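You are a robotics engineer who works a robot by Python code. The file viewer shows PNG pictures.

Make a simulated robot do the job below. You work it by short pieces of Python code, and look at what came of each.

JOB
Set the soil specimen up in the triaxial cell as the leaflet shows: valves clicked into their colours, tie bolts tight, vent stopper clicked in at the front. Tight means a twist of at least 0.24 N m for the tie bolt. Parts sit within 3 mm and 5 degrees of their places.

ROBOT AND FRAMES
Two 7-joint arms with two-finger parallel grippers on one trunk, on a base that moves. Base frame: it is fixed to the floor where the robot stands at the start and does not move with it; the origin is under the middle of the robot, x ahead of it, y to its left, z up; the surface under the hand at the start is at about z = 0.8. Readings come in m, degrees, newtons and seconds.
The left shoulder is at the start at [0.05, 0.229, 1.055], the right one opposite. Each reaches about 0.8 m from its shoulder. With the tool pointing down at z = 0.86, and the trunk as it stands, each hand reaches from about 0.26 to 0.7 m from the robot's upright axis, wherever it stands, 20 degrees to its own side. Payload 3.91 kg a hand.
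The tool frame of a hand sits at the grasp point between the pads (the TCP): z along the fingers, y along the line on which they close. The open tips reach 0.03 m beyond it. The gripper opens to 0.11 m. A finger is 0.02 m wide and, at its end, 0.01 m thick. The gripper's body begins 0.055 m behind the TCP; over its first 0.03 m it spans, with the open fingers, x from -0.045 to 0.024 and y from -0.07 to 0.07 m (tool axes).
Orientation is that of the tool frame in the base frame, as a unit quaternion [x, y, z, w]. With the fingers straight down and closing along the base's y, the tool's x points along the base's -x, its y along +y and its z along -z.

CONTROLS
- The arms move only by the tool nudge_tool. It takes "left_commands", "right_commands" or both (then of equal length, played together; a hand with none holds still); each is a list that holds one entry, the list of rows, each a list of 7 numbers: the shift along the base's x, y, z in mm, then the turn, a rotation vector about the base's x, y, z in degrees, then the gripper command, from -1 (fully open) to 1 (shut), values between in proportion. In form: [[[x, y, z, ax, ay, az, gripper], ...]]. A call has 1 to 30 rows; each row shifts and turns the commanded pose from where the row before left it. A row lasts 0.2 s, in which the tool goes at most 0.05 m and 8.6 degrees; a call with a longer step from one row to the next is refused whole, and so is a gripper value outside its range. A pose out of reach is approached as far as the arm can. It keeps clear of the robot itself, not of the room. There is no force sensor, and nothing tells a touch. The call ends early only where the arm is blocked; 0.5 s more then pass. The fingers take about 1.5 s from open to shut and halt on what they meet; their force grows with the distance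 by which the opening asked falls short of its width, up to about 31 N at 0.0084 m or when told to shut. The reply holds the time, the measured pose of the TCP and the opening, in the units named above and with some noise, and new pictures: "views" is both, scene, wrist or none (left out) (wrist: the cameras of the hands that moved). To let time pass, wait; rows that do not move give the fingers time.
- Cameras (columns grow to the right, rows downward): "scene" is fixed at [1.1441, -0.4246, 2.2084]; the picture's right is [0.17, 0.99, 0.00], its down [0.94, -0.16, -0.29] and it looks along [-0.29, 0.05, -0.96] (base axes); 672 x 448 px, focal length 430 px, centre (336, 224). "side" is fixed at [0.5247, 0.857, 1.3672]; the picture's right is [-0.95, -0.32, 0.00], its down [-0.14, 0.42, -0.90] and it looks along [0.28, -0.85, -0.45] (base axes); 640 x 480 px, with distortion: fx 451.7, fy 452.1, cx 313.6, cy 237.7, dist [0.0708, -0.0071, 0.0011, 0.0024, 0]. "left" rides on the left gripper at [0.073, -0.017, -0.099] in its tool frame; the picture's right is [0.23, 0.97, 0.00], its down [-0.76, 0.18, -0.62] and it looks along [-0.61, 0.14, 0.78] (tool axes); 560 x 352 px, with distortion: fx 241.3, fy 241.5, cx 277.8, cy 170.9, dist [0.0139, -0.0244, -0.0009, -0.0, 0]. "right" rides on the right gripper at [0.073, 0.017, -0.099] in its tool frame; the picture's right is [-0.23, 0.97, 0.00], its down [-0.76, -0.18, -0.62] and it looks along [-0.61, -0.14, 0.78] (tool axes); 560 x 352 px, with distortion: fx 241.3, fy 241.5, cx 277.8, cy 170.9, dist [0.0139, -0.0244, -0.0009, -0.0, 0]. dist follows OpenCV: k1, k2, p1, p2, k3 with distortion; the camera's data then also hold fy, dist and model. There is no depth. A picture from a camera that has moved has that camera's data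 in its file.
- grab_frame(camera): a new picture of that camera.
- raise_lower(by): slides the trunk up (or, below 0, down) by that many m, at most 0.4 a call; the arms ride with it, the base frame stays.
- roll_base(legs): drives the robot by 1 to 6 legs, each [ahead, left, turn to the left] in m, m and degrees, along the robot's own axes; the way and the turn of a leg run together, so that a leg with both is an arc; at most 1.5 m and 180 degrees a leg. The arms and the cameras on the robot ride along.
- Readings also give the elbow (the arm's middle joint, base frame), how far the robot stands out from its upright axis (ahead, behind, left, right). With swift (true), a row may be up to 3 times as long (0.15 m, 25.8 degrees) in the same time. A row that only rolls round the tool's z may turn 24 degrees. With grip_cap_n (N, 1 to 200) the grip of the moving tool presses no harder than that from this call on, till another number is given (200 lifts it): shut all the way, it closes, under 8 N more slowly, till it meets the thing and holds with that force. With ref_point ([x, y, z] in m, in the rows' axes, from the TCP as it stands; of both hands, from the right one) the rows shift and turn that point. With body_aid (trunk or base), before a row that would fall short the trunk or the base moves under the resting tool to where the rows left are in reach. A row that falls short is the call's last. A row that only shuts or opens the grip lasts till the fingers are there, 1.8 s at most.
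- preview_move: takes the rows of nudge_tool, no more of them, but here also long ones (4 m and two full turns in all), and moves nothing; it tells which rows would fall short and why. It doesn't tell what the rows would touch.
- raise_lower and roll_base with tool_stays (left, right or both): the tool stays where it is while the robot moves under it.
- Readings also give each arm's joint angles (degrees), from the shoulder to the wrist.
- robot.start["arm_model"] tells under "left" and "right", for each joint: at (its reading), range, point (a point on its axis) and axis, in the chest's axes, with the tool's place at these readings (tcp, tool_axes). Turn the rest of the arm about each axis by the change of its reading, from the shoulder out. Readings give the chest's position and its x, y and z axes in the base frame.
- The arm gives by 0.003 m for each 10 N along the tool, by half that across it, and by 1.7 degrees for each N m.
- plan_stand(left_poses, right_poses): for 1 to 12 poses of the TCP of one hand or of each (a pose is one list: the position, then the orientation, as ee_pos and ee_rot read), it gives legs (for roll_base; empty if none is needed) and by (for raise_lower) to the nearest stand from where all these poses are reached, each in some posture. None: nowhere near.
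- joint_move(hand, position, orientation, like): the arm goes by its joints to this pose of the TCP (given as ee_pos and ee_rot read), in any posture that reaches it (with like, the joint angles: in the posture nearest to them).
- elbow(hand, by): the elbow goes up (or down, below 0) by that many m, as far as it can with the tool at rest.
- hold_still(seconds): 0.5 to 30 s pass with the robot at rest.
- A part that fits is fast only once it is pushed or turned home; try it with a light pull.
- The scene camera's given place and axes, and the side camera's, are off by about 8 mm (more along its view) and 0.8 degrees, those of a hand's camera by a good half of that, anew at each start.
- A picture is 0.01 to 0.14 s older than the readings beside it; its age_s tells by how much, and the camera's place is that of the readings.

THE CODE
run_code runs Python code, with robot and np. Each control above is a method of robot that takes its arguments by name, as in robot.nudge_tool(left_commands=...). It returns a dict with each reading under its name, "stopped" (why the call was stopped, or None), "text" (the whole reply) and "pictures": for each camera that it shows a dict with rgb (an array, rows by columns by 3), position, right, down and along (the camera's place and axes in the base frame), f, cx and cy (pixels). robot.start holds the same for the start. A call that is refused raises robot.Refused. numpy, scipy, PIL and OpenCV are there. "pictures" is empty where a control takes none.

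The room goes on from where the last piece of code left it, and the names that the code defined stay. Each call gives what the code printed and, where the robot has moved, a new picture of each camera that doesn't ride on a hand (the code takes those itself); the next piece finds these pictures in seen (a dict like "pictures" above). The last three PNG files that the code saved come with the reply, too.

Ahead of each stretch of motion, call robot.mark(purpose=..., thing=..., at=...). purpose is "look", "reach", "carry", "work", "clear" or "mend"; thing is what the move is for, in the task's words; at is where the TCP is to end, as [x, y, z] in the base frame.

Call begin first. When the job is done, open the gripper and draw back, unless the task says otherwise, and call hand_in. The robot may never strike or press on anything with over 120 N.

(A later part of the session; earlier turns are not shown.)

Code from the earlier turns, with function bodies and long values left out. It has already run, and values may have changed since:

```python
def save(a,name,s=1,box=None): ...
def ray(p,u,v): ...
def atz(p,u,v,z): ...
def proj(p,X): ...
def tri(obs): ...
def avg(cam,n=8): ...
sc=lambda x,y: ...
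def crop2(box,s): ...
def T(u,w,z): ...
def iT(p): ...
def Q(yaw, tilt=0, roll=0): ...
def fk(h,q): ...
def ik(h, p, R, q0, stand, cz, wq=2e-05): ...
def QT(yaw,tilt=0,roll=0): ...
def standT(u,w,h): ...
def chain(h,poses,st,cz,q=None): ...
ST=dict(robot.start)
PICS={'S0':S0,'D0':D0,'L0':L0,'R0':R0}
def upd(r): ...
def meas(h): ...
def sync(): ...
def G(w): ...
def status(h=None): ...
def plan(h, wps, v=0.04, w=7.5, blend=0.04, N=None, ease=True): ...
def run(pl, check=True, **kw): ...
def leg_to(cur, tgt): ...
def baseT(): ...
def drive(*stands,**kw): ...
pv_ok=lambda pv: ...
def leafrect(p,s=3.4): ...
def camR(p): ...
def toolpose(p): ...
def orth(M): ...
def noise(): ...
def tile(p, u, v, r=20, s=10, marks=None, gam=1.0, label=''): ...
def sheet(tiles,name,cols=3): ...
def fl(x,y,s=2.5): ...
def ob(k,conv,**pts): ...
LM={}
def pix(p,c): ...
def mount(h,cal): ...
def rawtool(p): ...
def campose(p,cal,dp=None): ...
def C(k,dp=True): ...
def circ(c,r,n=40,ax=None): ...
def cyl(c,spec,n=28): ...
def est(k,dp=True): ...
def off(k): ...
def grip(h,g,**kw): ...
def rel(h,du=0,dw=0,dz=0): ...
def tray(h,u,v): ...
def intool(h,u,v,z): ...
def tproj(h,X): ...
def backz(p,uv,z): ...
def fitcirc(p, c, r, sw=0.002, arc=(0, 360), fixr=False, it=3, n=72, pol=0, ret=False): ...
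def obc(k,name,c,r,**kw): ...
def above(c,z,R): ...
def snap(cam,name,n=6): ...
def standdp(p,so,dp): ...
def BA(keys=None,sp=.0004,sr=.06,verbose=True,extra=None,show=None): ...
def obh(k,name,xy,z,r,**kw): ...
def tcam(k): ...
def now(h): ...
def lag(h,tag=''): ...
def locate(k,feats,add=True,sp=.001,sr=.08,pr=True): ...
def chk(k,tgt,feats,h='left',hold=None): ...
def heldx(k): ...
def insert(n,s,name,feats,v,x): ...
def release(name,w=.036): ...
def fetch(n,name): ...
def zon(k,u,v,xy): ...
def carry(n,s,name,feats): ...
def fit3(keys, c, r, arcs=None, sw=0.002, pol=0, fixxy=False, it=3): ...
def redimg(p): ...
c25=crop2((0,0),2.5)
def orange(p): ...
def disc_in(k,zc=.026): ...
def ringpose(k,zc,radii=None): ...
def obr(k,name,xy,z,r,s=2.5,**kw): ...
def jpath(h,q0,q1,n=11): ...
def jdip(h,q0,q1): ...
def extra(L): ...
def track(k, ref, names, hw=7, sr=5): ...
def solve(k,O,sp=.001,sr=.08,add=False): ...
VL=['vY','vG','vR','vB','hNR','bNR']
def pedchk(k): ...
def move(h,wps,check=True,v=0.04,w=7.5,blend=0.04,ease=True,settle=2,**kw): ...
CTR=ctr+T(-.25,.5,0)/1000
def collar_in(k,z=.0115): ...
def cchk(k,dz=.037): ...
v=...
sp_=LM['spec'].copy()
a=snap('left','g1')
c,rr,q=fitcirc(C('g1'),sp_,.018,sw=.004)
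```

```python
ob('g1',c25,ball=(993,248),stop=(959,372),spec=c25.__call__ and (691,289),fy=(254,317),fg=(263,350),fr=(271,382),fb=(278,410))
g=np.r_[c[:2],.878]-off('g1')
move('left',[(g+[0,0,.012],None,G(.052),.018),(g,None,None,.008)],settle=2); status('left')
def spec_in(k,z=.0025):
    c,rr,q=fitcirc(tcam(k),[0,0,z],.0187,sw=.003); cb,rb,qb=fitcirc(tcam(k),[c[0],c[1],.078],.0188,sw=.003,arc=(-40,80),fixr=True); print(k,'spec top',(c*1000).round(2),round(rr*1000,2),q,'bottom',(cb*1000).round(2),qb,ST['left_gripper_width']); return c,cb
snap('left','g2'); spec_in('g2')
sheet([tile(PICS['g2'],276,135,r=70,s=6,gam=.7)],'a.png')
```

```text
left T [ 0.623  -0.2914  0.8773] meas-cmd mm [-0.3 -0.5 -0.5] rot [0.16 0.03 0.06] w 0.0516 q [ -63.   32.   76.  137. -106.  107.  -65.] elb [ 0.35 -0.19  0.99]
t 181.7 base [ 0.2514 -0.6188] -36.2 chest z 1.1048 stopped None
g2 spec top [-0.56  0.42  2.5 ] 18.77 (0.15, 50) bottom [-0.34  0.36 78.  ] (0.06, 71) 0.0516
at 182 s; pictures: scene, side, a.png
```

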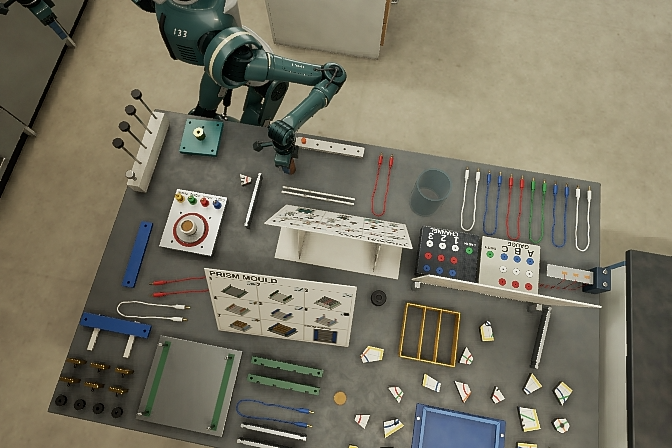

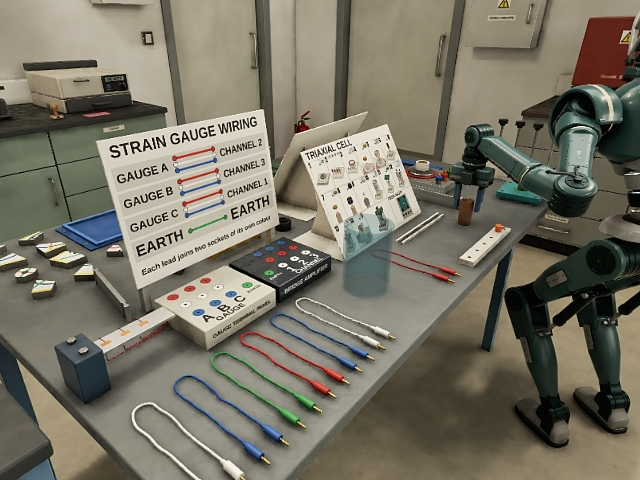

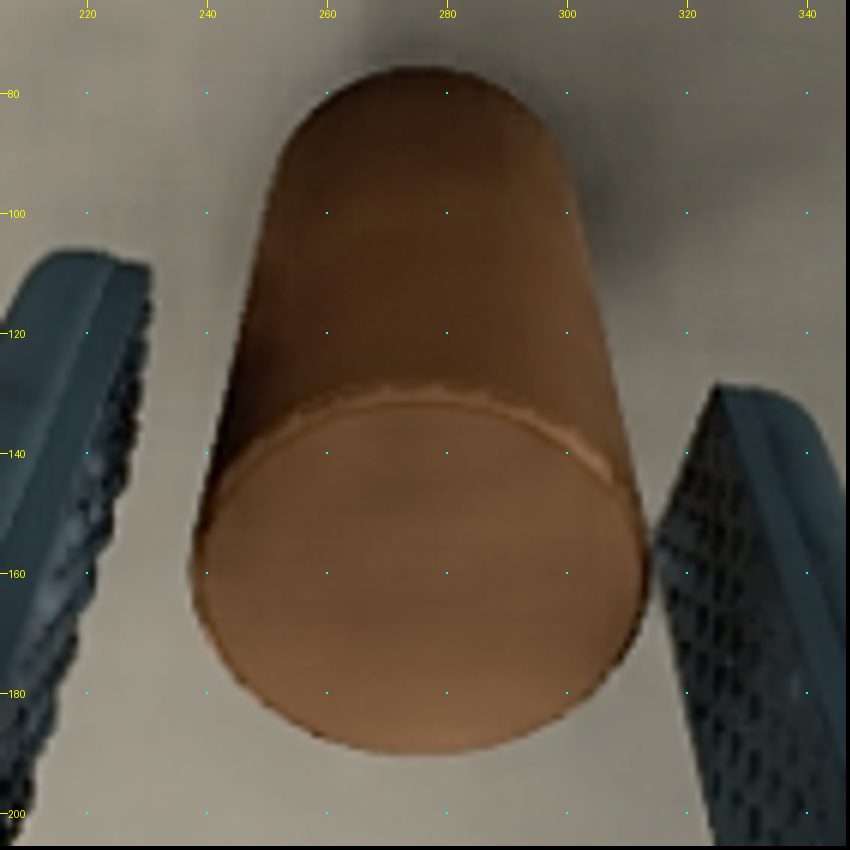

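```python
grip('left',1.,grip_cap_n=10); snap('left','g3'); c1,cb=spec_in('g3')
g=CTR+[0,0,.047+.008+.078]-T(-1.1,0,.5)/1000-QT(90).apply([cb[0],cb[1],0])
robot.mark(purpose='carry',thing='soil specimen',at=list(CTR+[0,0,.037+.078]))
wp=[(rel('left',dz=15),None,None,.01),(rel('left',10,-8,85),None,None,.03),(T(.70,-.37,.98),None,None,.03)]
wp2=[(g+T(-.04,.03,.02),None,None,.035),(g,None,None,.015)]
move('left',wp+wp2,check='only')
move('left',wp,settle=0); status('left')
```

```text
width 0.0376 None
g3 spec top [-0.74 -0.31  2.5 ] 18.59 (0.2, 41) bottom [-0.42 -0.08 78.  ] (0.05, 71) 0.0376
every row is in reach
left T [ 0.7013 -0.3697  0.9804] meas-cmd mm [1.3 0.3 0.4] rot [0.13 0.19 0.15] w 0.0376 q [-59.  64.  84. 130. -86. 115. -39.] elb [ 0.51 -0.17  1.04]
t 185.3 base [ 0.2514 -0.6188] -36.2 chest z 1.1048 stopped None
at 185 s; pictures: scene, side
```

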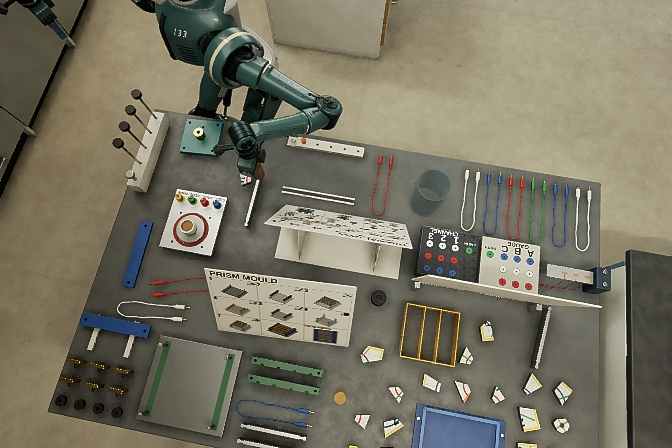

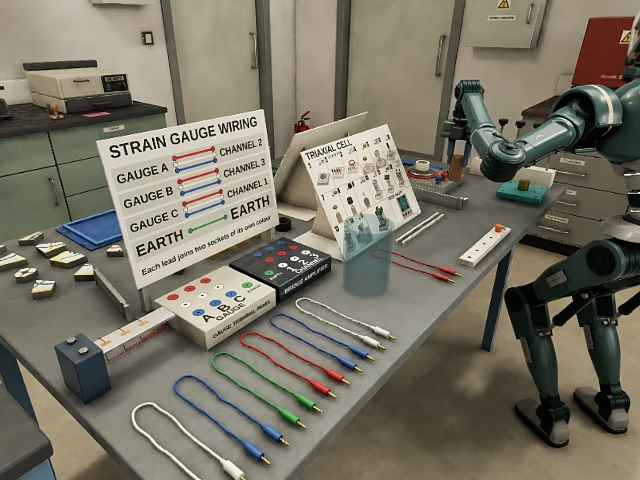

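```python
move('left',wp2,settle=3); status('left')
snap('left','g4'); c1,cb=spec_in('g4'); t,R=solve('g4',track('g4','e2',VL,hw=5)); print(R.inv().apply(CTR+[0,0,.047]-t)*1000, iT(R.apply([0,0,1])))
c,rr,q=fitcirc(C('g4'),CTR+[0,0,.047],.0243,sw=.002,arc=(190,350),pol=-1); print('collar',R.inv().apply(c-t)*1000,rr,q)
sheet([tile(PICS['g4'],276,110,r=60,s=8,gam=.8,marks=np.vstack([proj(C('g4'),circ(c,.0243)),proj(C('g4'),circ(c,.0192)),tproj('left',circ(cb,.0188))]))],'a.png')
```

```text
left T [ 0.9075 -0.5731  0.9597] meas-cmd mm [-0.9 -1.2 -1. ] rot [-0.09  0.07  0.06] w 0.0376 q [-54. 125.  42.  79. -67.  78. -40.] elb [ 0.7  -0.36  1.2 ]
t 188.4 base [ 0.2514 -0.6188] -36.2 chest z 1.1043 stopped None
g4 spec top [-0.54 -0.09  2.5 ] 18.71 (0.11, 51) bottom [ 2.63  0.25 78.  ] (0.13, 60) 0.0376
g4 ['vR', 'vB', 'hNR'] dp [ 1.29  0.92 -0.45] res 0.28 true-cmd [-0.39 -0.04 -1.39]
[-0.3343  0.405  84.1135] [-0.0026  0.0015 -1.    ]
collar [-0.1528  0.4556 84.1134] 0.024257007275610826 (0.08, 55)
at 188 s; pictures: scene, side, a.png
```

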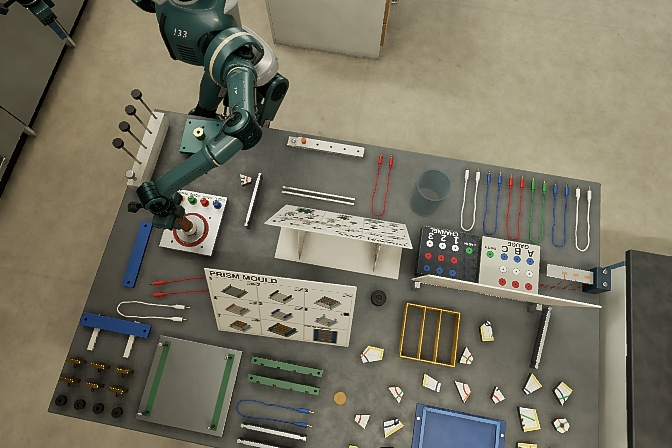

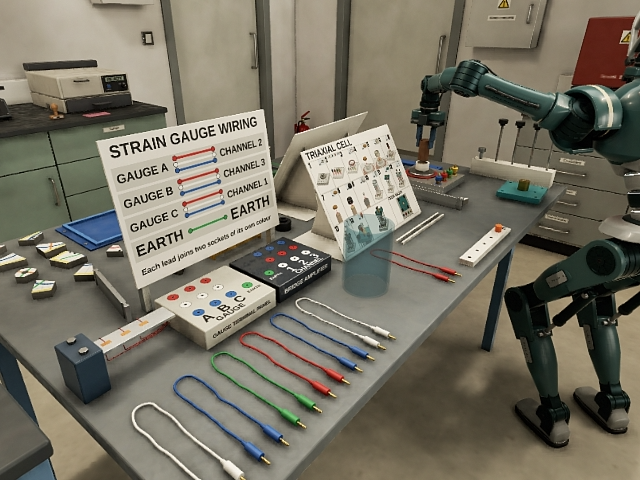

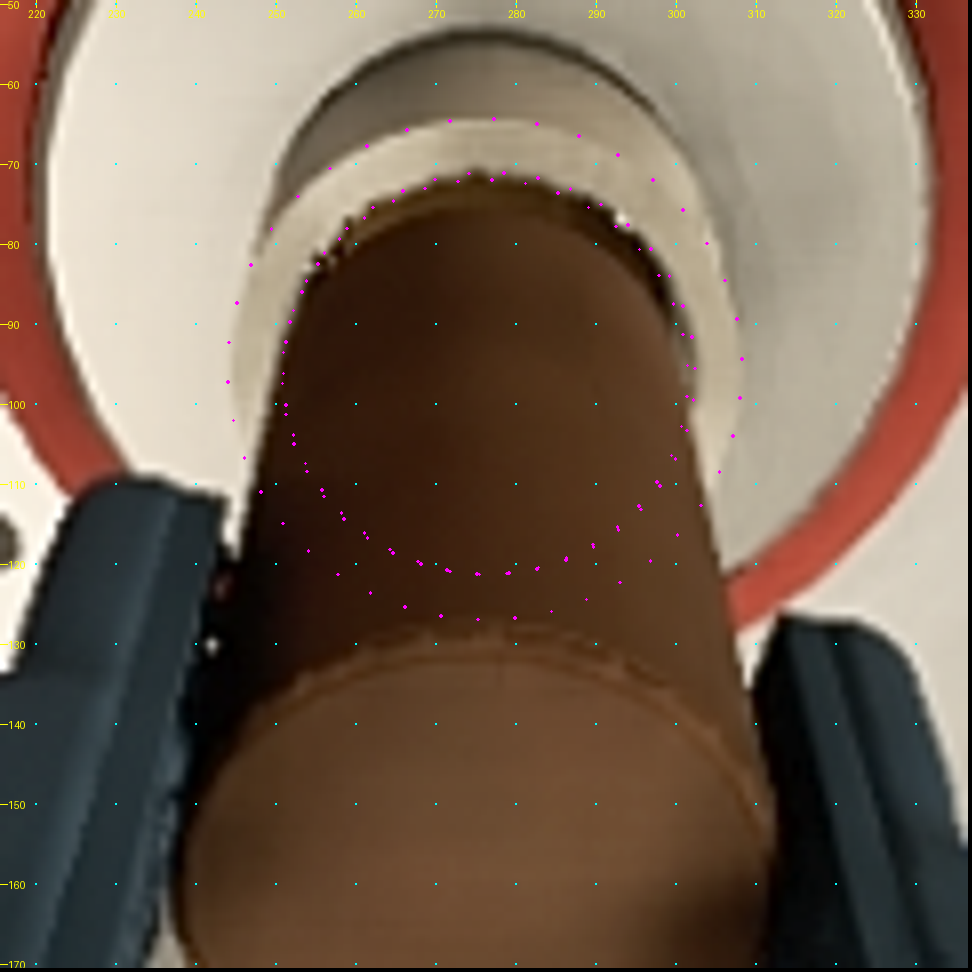

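```python
move('left',[(rel('left',-.5,-.2,-3),None,None,.003),(rel('left',-.5,-.2,-10.5),None,None,.0025)],ease=False)
def gchk(k):
    snap('left',k,4); O=track(k,'g4',['vY','vG','vR','vB','hNR','bNR'],hw=5); O.update({n:v for n,v in track(k,'e2',VL,hw=5).items() if n not in O}); t,R=solve(k,O); v=R.inv().apply(CTR+[0,0,.037]-t)*1000; print(v); return v
v=gchk('g5')
if v[2]<85:
    move('left',[(rel('left',0,0,-(v[2]-78)-.7),None,None,.002)],ease=False); v=gchk('g6')
sheet([tile(PICS[k],276,125,r=70,s=4,gam=.7) for k in('g4','g5','g6') if k in PICS],'a.png')
```

```text
g5 ['vY', 'vG', 'vR', 'vB', 'hNR'] dp [0.53 0.47 0.48] res 0.15 true-cmd [-0.52 -0.72  0.14]
[-1.1392 -0.0412 85.14  ]
at 190 s; pictures: scene, side, a.png
```

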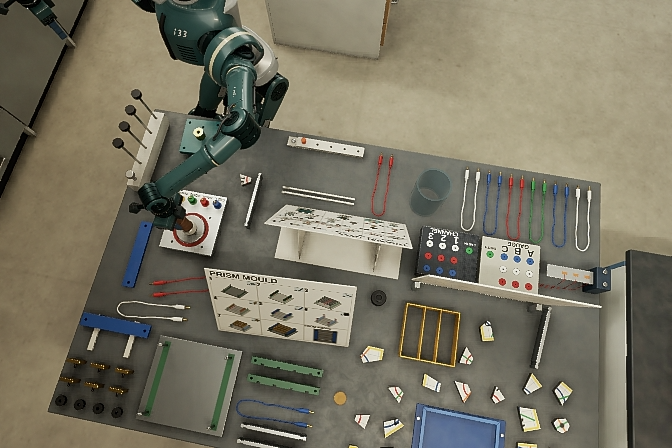

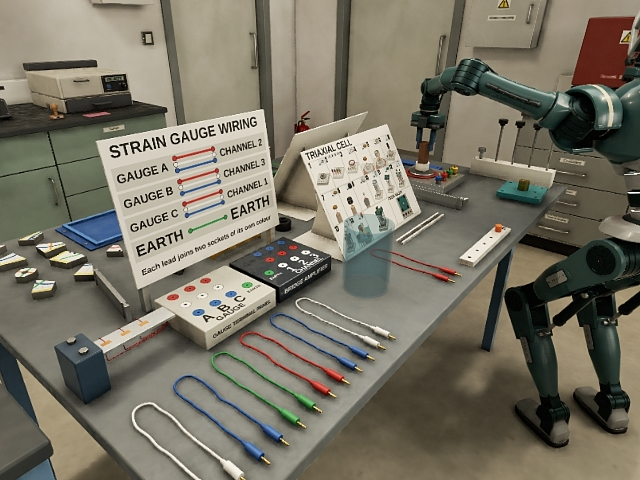

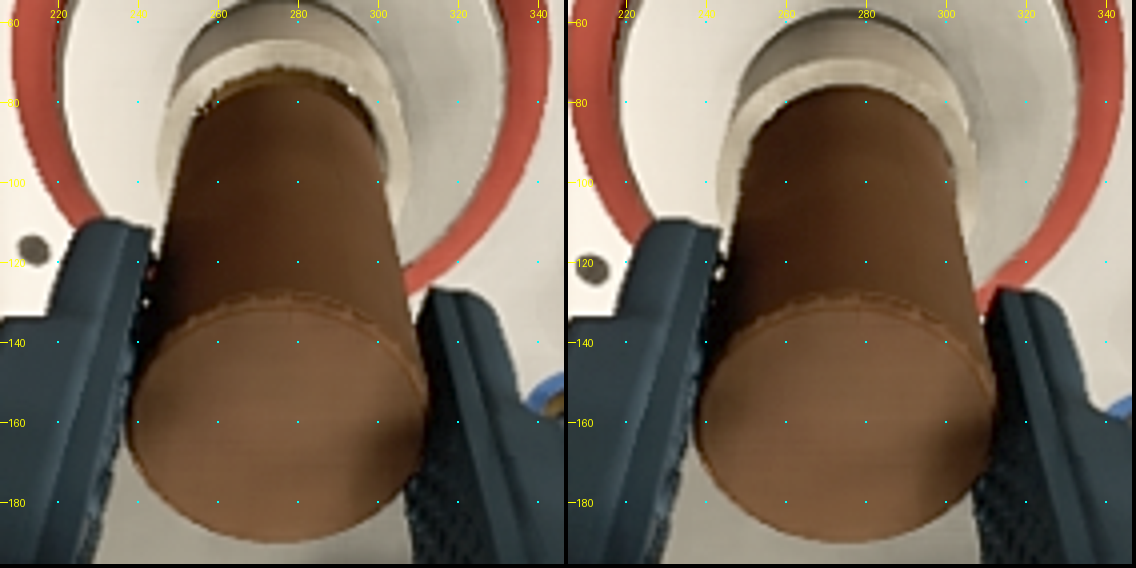

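```python
move('left',[(rel('left',0,.5,-4.5),None,None,.002)],ease=False); v=gchk('g6')
if v[2]<82:
    move('left',[(rel('left',0,0,-(v[2]-78)-.8),None,None,.002)],ease=False); v=gchk('g7')
for k in('g6','g7'):
    if k in PICS: c,rr,q=fitcirc(tcam(k),[0,0,.0025],.0187,sw=.003); print(c*1000,rr,q)
sheet([tile(PICS[k],276,125,r=70,s=4,gam=.7) for k in('g5','g6','g7') if k in PICS],'a.png')
```

```text
g6 ['vY', 'vG', 'vR', 'vB', 'hNR'] dp [-0.94  0.16 -0.17] res 0.31 true-cmd [-0.49  0.25 -0.11]
[ 0.1404 -0.0861 80.3899]
g7 ['vY', 'vG', 'vR', 'vB', 'hNR'] dp [-0.4   0.96  0.05] res 0.18 true-cmd [-1.1   0.41  1.17]
[ 0.3579 -0.6731 78.4747]
[-0.5505 -0.1086  2.5   ] 0.018712221361235806 (0.12, 49)
[-0.5452 -0.0602  2.5   ] 0.01870037405614702 (0.12, 50)
at 192 s; pictures: scene, side, a.png
```

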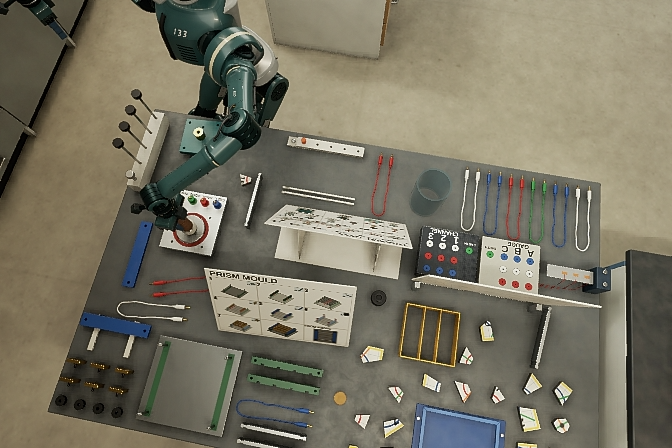

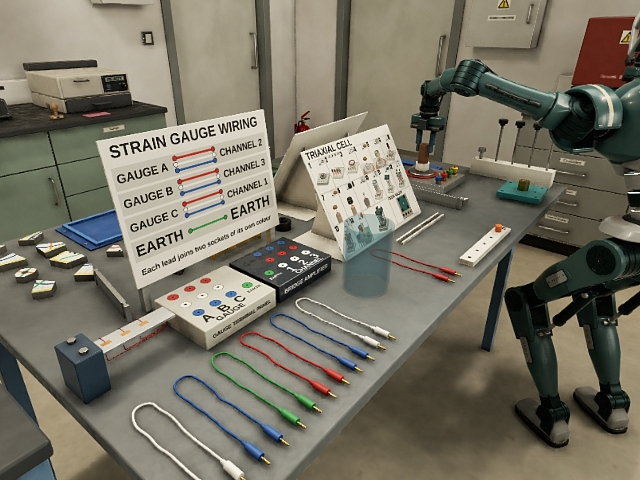

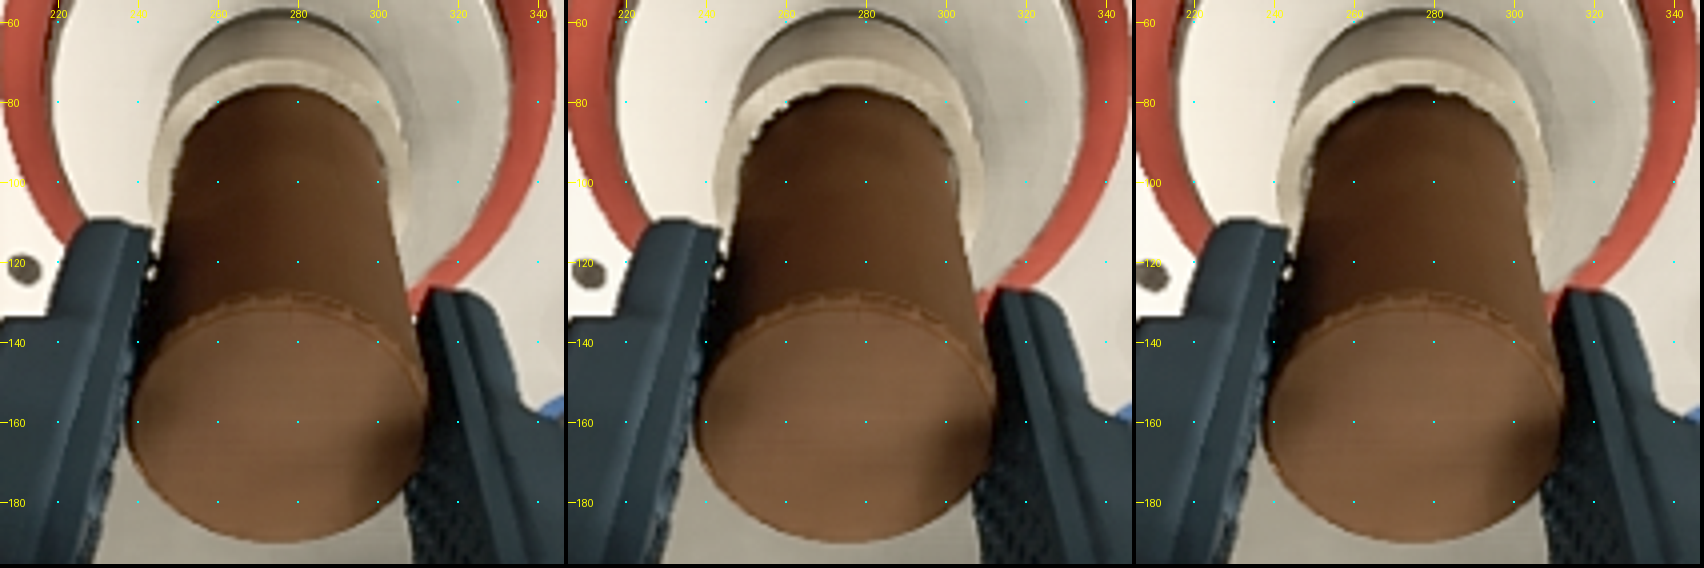

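```python
robot.mark(purpose='clear',thing='soil specimen',at=list(T(.74,-.60,1.10)))
move('left',[(rel('left',0,0,.6),None,None)],settle=0); grip('left',G(.056))
move('left',[(rel('left',dz=50),None,None)],v=.018,settle=1)
snap('left','g8'); O=track('g8','g4',['vY','vG','vR','vB','hNR','bNR'],hw=5); t,R=solve('g8',O)
c,rr,q=fitcirc(C('g8'),CTR+[0,0,.1125],.0187,sw=.002); print('top off',iT(c-CTR)*1000,rr,q)
save(PICS['g8']['rgb'],'a.png',2)
D0c=C('D0');S0c=C('S0')
for z in(.86,.9,.94): print(z,iT(atz(D0c,167,108,z)),iT(atz(D0c,0,137,z)))
print('cab behind',iT(atz(S0c,380,60,0)),iT(atz(S0c,275,44,0)))
for n,s,d in [('pmTL',(357,287),(294,134)),('pmTR',(204.5,267.5),(368,112)),('gbR',(429,275),(263.5,109.5)),('cap',(378.8,297.3),(283.5,220.5))]:
    X,e=tri([(S0c,*s),(D0c,*d)]);print(n,iT(X),e)
sheet([tile(PICS['D0'],283,200,r=45,s=8),tile(PICS['S0'],380,297,r=45,s=8)],'b.png')
```

```text
width 0.0562 None
g8 ['vY', 'vG', 'vR', 'hNR'] dp [ 0.33  0.57 -0.72] res 0.32 true-cmd [-2.18  0.05 -0.54]
top off [  0.073    0.7105 112.5   ] 0.01876924282171173 (0.12, 56)
0.86 [ 2.6405 -0.6668  0.86  ] [2.5753 0.2467 0.86  ]
0.9 [ 2.4496 -0.5378  0.9   ] [2.3895 0.3045 0.9   ]
0.94 [ 2.2587 -0.4088  0.94  ] [2.2037 0.3624 0.94  ]
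cab behind [-0.5243 -0.0536  0.    ] [-0.5312 -0.713   0.    ]
pmTL [1.042  0.0092 1.0672] [0.0008, 0.0008]
pmTR [ 1.0597 -0.411   1.0636] [0.0014, 0.0014]
gbR [0.996  0.1774 1.1645] [0.0027, 0.0027]
cap [1.0239 0.0867 0.8279] [0.0021, 0.0021]
at 195 s; pictures: scene, side, a.png, b.png
```

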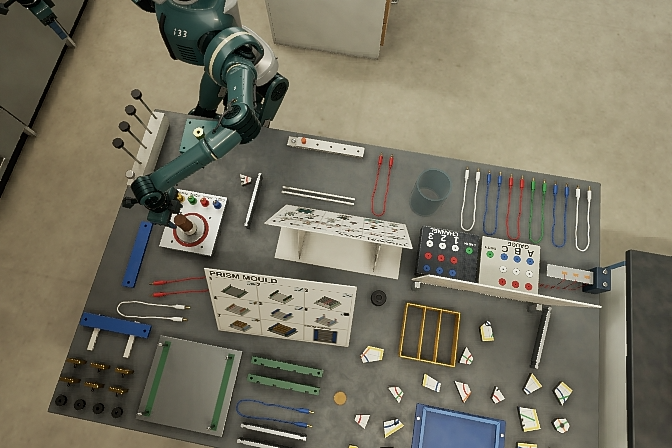

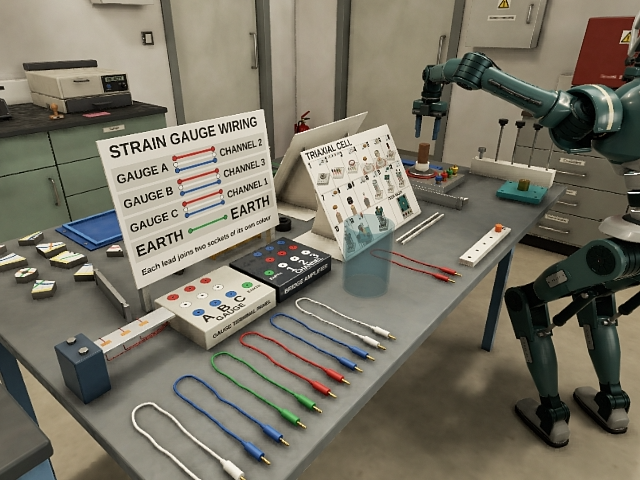

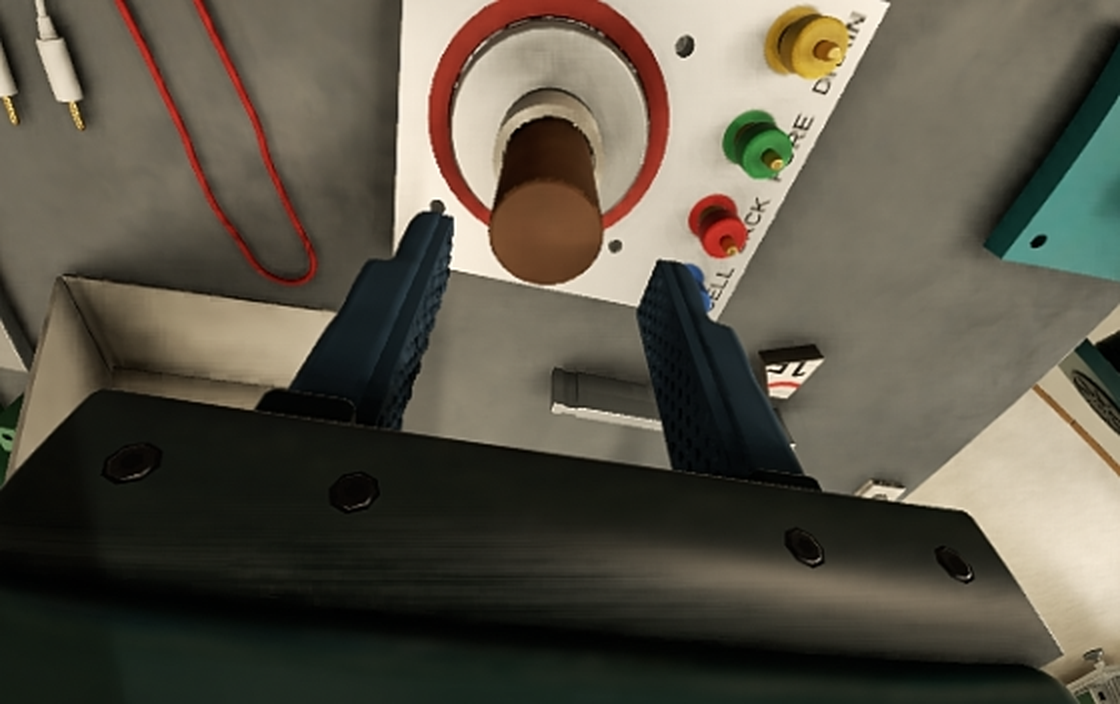

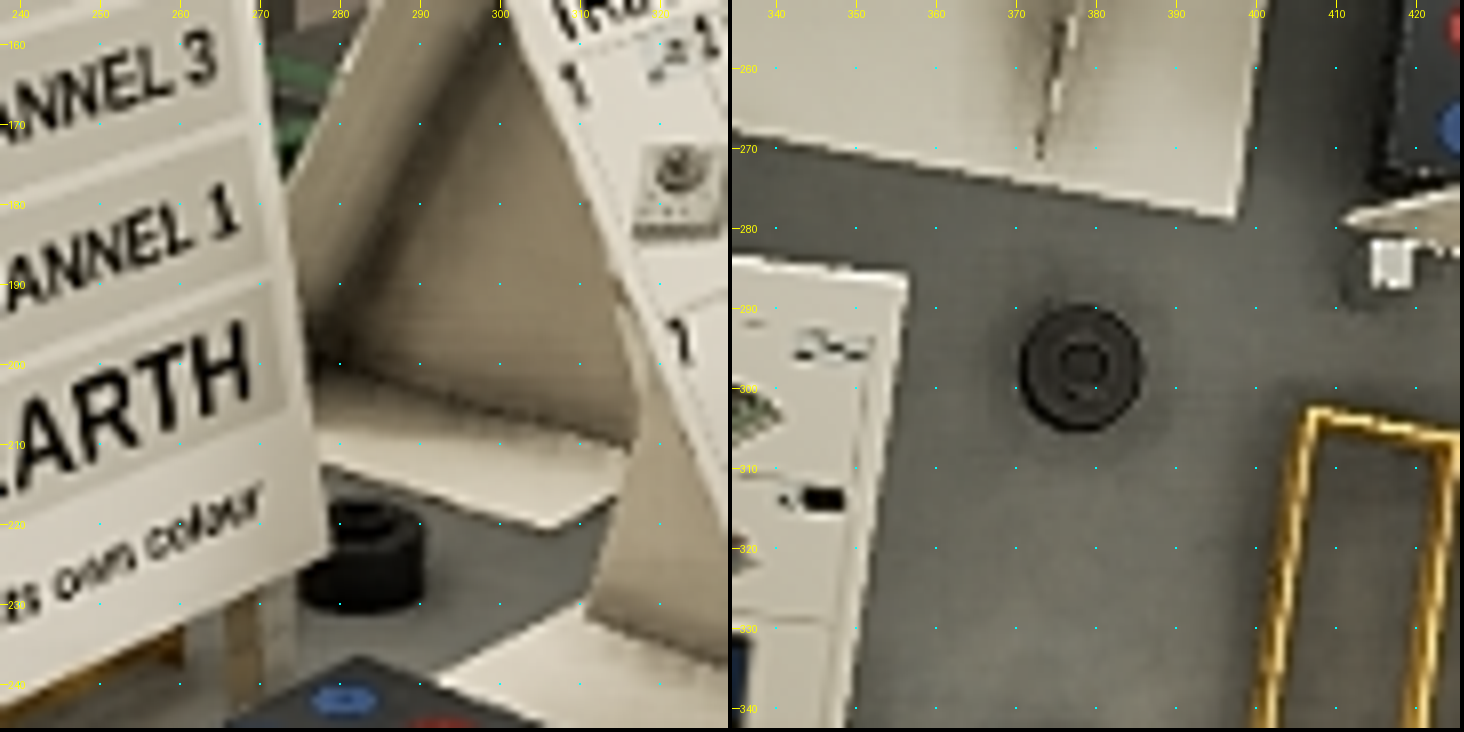

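```python
move('left',[(rel('left',-40,-5,50),QT(95),None),(T(.72,-.62,1.10),QT(115),G(.052))],v=.045,settle=0); status('left')
robot.mark(purpose='reach',thing='second porous disc and top cap',at=list(T(1.346,.016,.831)))
drive((.14,-1.0,15),(.45,-1.24,75),(1.45,-1.24,100)); STAND=8; status()
a=snap('right','n1',3); b=snap('left','n2',3); save(a['rgb'],'a.png',2); save(b['rgb'],'b.png',2)
```

```text
left T [ 0.717  -0.6197  1.1015] meas-cmd mm [-3.   0.3  1.5] rot [0.15 0.06 0.21] w 0.0533 q [-22. 129.  41. 111. -52.  88.  13.] elb [ 0.64 -0.33  1.29]
t 196.6 base [ 0.2514 -0.6188] -36.2 chest z 1.1061 stopped None
left T [ 1.1259 -0.8886  1.0999] meas-cmd mm [0. 0. 0.] rot [0. 0. 0.] w 0.0533 q [-22. 129.  41. 111. -52.  88.  13.] elb [ 0.99 -1.16  1.29]
right T [ 1.7009 -0.7717  1.0872] meas-cmd mm [0. 0. 0.] rot [0. 0. 0.] w 0.0556 q [121.  67. -94. 110. -69. 108.  46.] elb [ 1.93 -0.94  1.18]
t 213.2 base [ 1.4655 -1.2041] 101.2 chest z 1.1058 stopped None
at 213 s; pictures: scene, side, a.png, b.png
```

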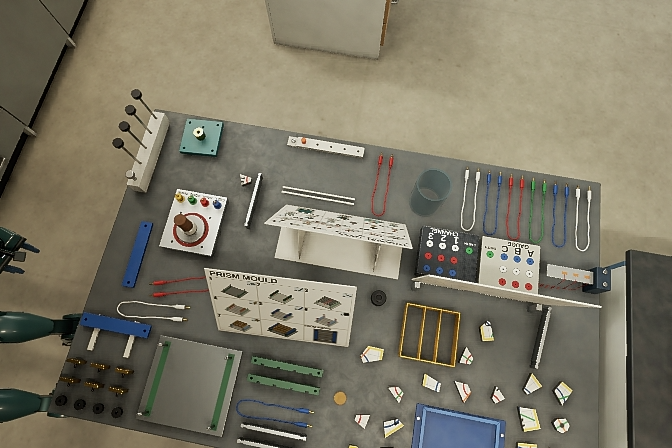

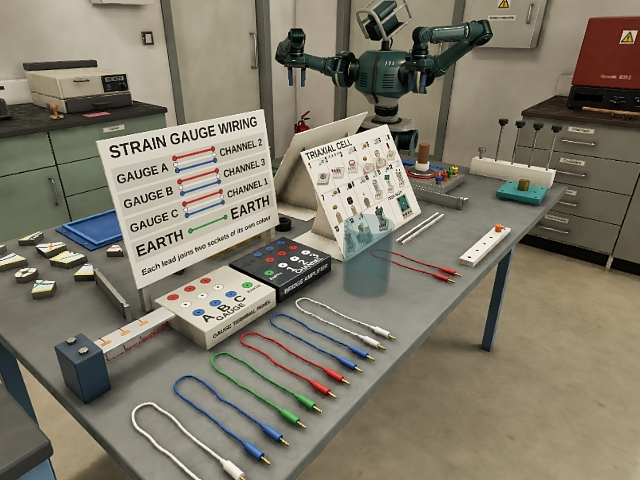

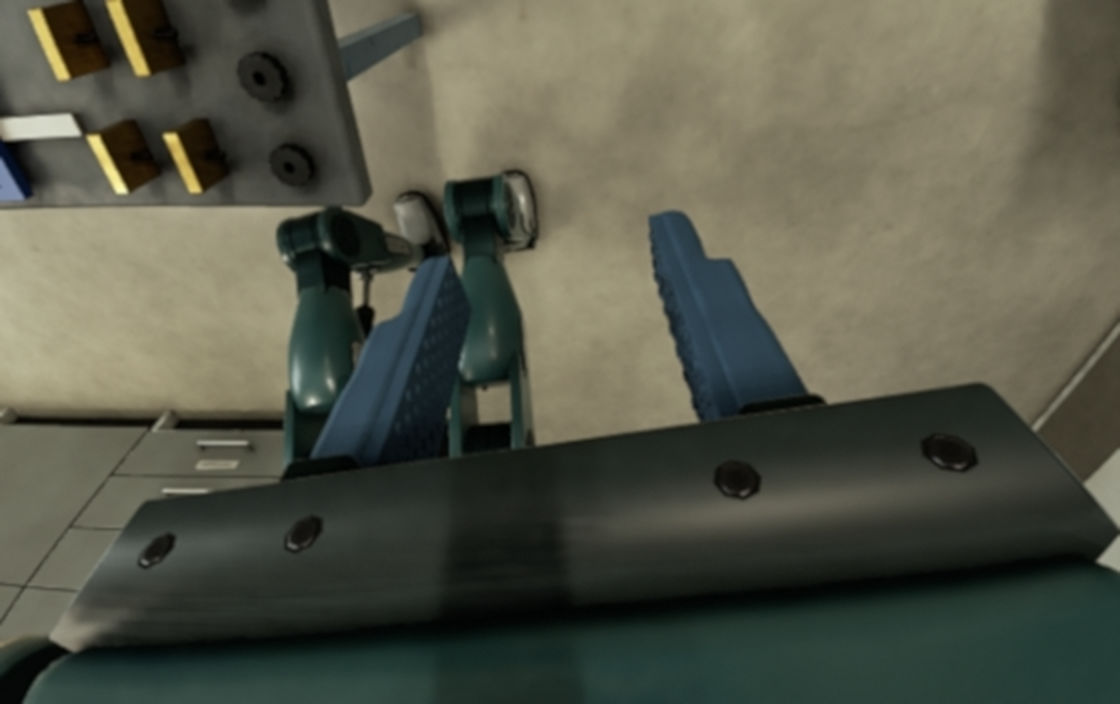

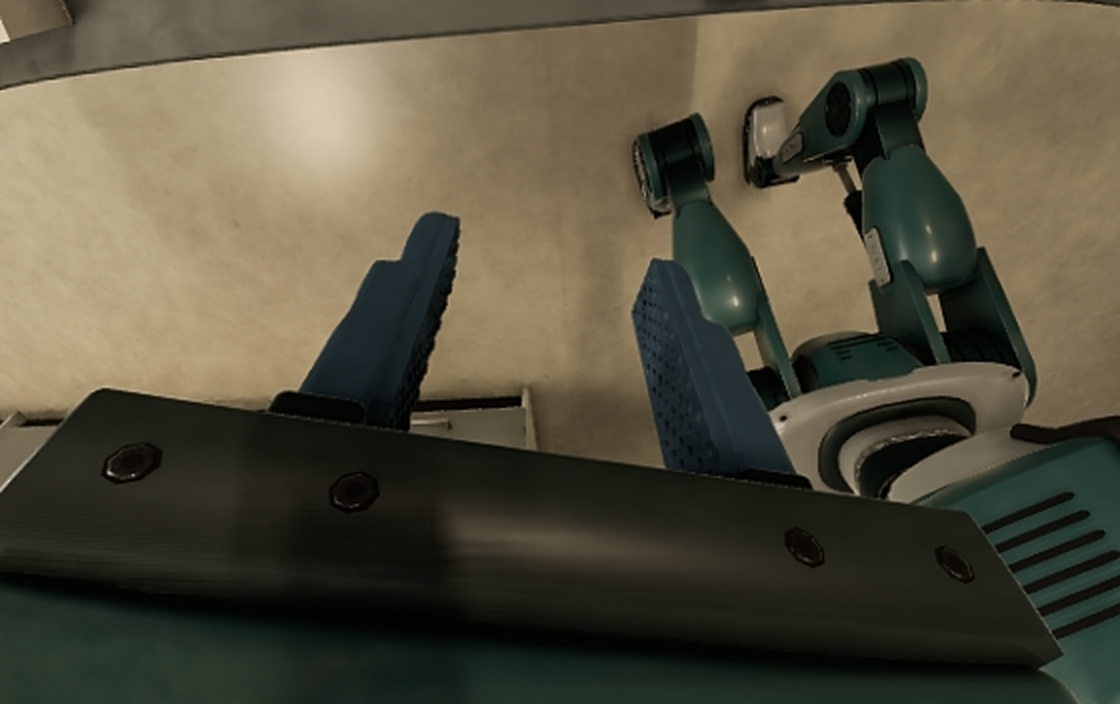

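```python
drive((1.88,-.97,165),(1.86,-.55,180)); STAND=9; status()
a=snap('right','n3',3); b=snap('left','n4',3); save(a['rgb'],'a.png',2); save(b['rgb'],'b.png',2)
```

```text
left T [ 1.4909 -0.8209  1.1013] meas-cmd mm [0. 0. 0.] rot [0. 0. 0.] w 0.0533 q [-22. 129.  41. 111. -52.  88.  13.] elb [ 1.72 -1.01  1.29]
right T [ 1.4936 -0.2333  1.0864] meas-cmd mm [0. 0. 0.] rot [0. 0. 0.] w 0.0556 q [121.  67. -94. 110. -69. 108.  46.] elb [ 1.7  -0.05  1.18]
t 221.9 base [ 1.869  -0.5545] 179.3 chest z 1.1047 stopped None
at 222 s; pictures: scene, side, a.png, b.png
```

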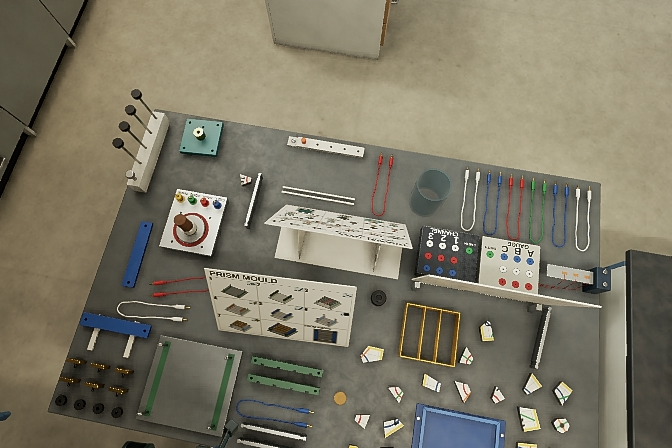

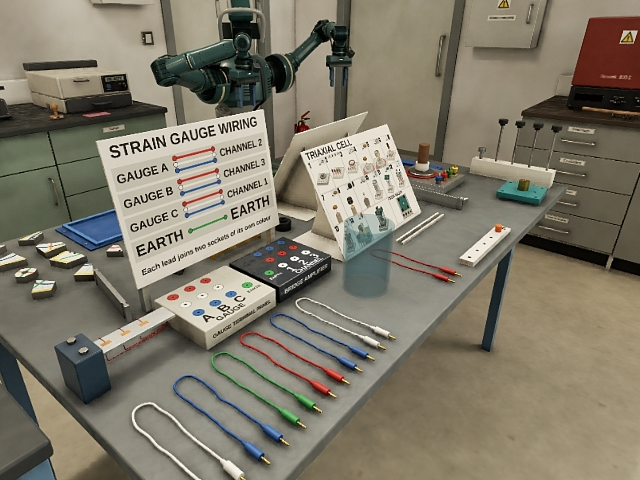

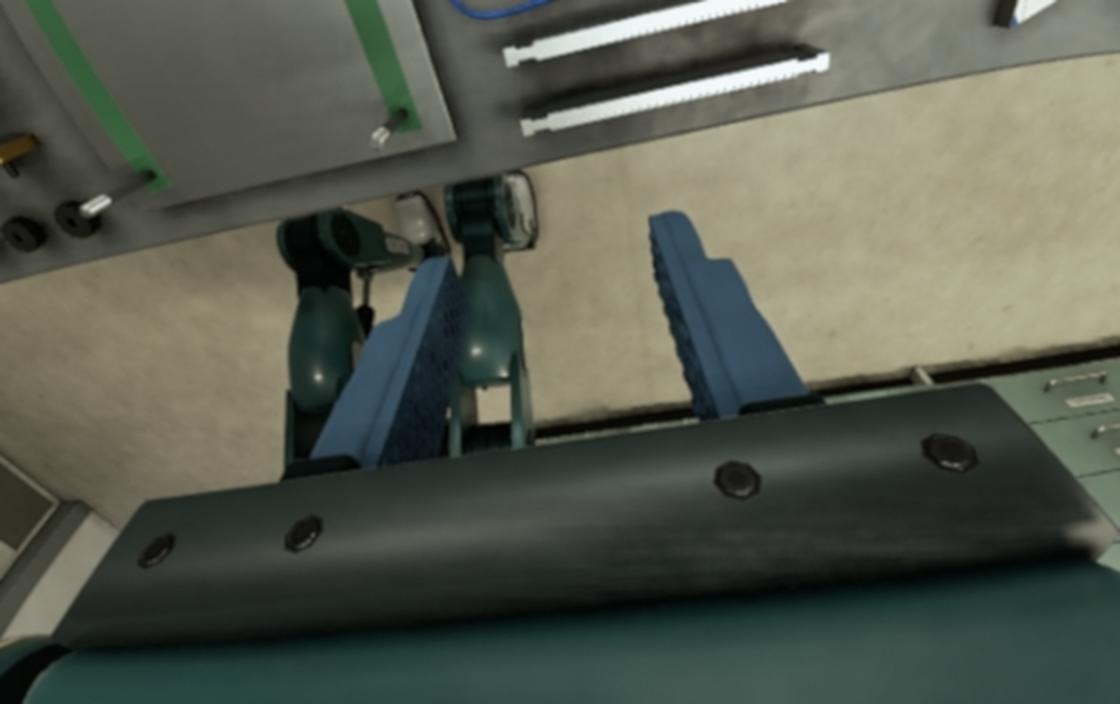

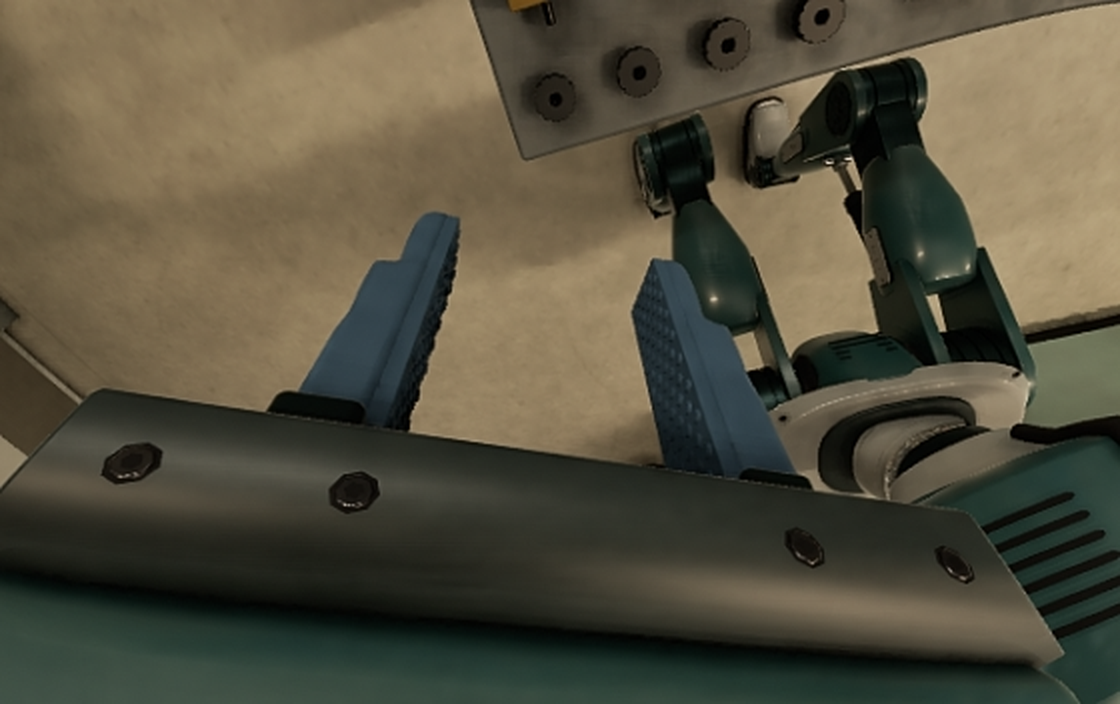

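```python
print(iT(atz(C('n3'),400,196,0)),iT(atz(C('n3'),400,53,.8)),iT(atz(C('n3'),50,130,.8)),iT(atz(C('n4'),262,79,.8)))
print('pmBL',iT(atz(S0c,349,347,.8)),'post',iT(atz(S0c,417,284.5,.89)),'gb low',iT(atz(S0c,411,279,.89)))
drive((1.785,.12,210)); STAND=10; status()
b=ST['robot x, y, heading']
pt=T(1.36,0.0,.99)
for j3 in(-70,-90):
    q,e,pts=ik('left',pt,QT(300),np.array([100,0,j3,70,-85,95,-20.]),b,ST['chest position'][2]); print(q.round(),e,jdip('left',ST['left_joint angles'],q))
jpath('left',ST['left_joint angles'],q)
```

```text
[2.7538 0.3401 0.    ] [ 1.5472 -0.0646  0.8   ] [ 1.5413 -0.6676  0.8   ] [ 1.5365 -0.8594  0.8   ]
pmBL [1.1933 0.0193 0.8   ] post [0.9749 0.1949 0.89  ] gb low [0.961  0.1745 0.89  ]
left T [ 1.5937 -0.3001  1.0999] meas-cmd mm [0. 0. 0.] rot [0. 0. 0.] w 0.0533 q [-22. 129.  41. 111. -52.  88.  13.] elb [ 1.89 -0.35  1.29]
right T [1.2999 0.2081 1.0876] meas-cmd mm [0. 0. 0.] rot [0. 0. 0.] w 0.0556 q [121.  67. -94. 110. -69. 108.  46.] elb [1.39 0.47 1.18]
t 228.2 base [1.7895 0.1238] -150.2 chest z 1.1066 stopped None
[ 94.  -5. -82.  73. -88.  99. -11.] 1.7678748234955823e-06 (np.float64(0.054002336420867394), np.float64(0.1782249630628144))
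[ 99.  -5. -88.  73. -82.  94. -12.] 1.389220740876663e-06 (np.float64(0.04216916189480362), np.float64(0.16860126680828655))
0.0 tcp [ 1.598 -0.301  1.101] z [ 0.  0. -1.] elb [ 1.89 -0.35  1.29]
0.1 tcp [ 1.635 -0.371  1.103] z [-0.15  0.09 -0.98] elb [ 1.96 -0.36  1.24]
0.2 tcp [ 1.661 -0.415  1.076] z [-0.29  0.2  -0.93] elb [ 2.   -0.37  1.18]
0.3 tcp [ 1.657 -0.431  1.029] z [-0.4   0.34 -0.85] elb [ 2.   -0.38  1.11]
0.4 tcp [ 1.619 -0.416  0.983] z [-0.44  0.49 -0.76] elb [ 1.96 -0.39  1.04]
0.5 tcp [ 1.555 -0.372  0.954] z [-0.4   0.62 -0.68] elb [ 1.9  -0.39  1.  ]
0.6 tcp [ 1.484 -0.302  0.948] z [-0.28  0.7  -0.65] elb [ 1.82 -0.38  0.98]
0.7 tcp [ 1.425 -0.216  0.959] z [-0.14  0.7  -0.7 ] elb [ 1.74 -0.36  1.  ]
0.8 tcp [ 1.388 -0.127  0.974] z [-0.    0.58 -0.81] elb [ 1.66 -0.33  1.04]
0.9 tcp [ 1.37  -0.052  0.985] z [ 0.05  0.34 -0.94] elb [ 1.6  -0.28  1.1 ]
1.0 tcp [ 1.36 -0.    0.99] z [ 0.  0. -1.] elb [ 1.57 -0.21  1.16]
at 228 s; pictures: scene, side
```

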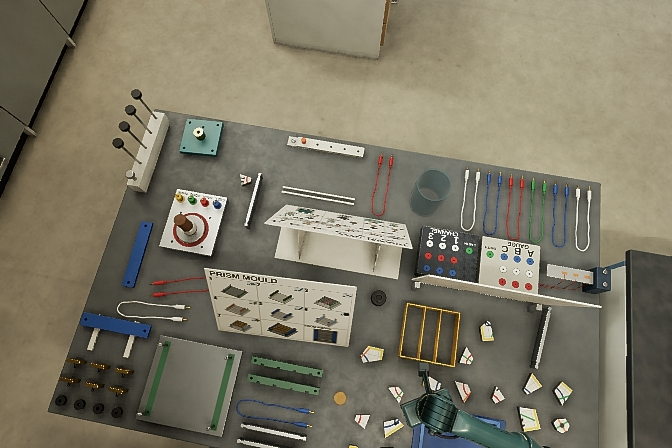

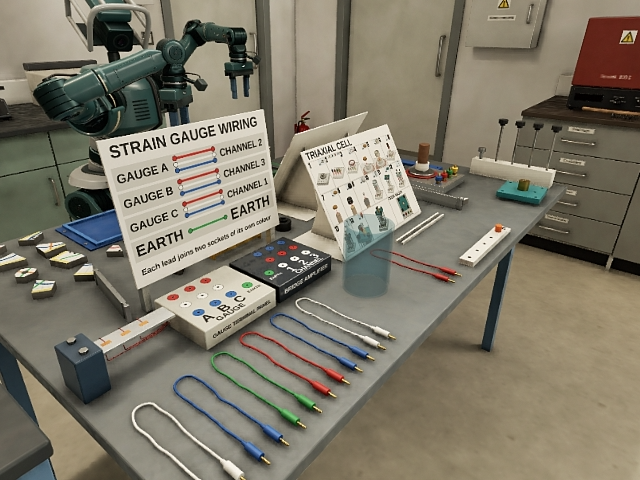

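```python
RC=QT(30,-25); zt=RC.apply([0,0,1]); print(iT(zt))
gcap=T(1.024,.087,.816)-.02*zt
robot.mark(purpose='reach',thing='top cap',at=list(gcap))
move('right',[(T(1.17,.19,1.03),QT(30,-15),G(.066)),(gcap-.13*zt+T(.005,.022,0),RC,None,.03)],settle=2); status('right')
a=snap('right','p1'); save(a['rgb'],'a.png',2.5)
```

```text
[-0.366  -0.2113 -0.9063]
right T [1.0837 0.1415 0.9495] meas-cmd mm [-0.2  0.8 -2.4] rot [ 0.25 -0.1  -0.07] w 0.0654 q [  98.   55. -100.   81.  -96.   66.   27.] elb [1.34 0.42 1.13]
t 230.5 base [1.7896 0.1237] -150.2 chest z 1.1069 stopped None
at 231 s; pictures: scene, side, a.png
```

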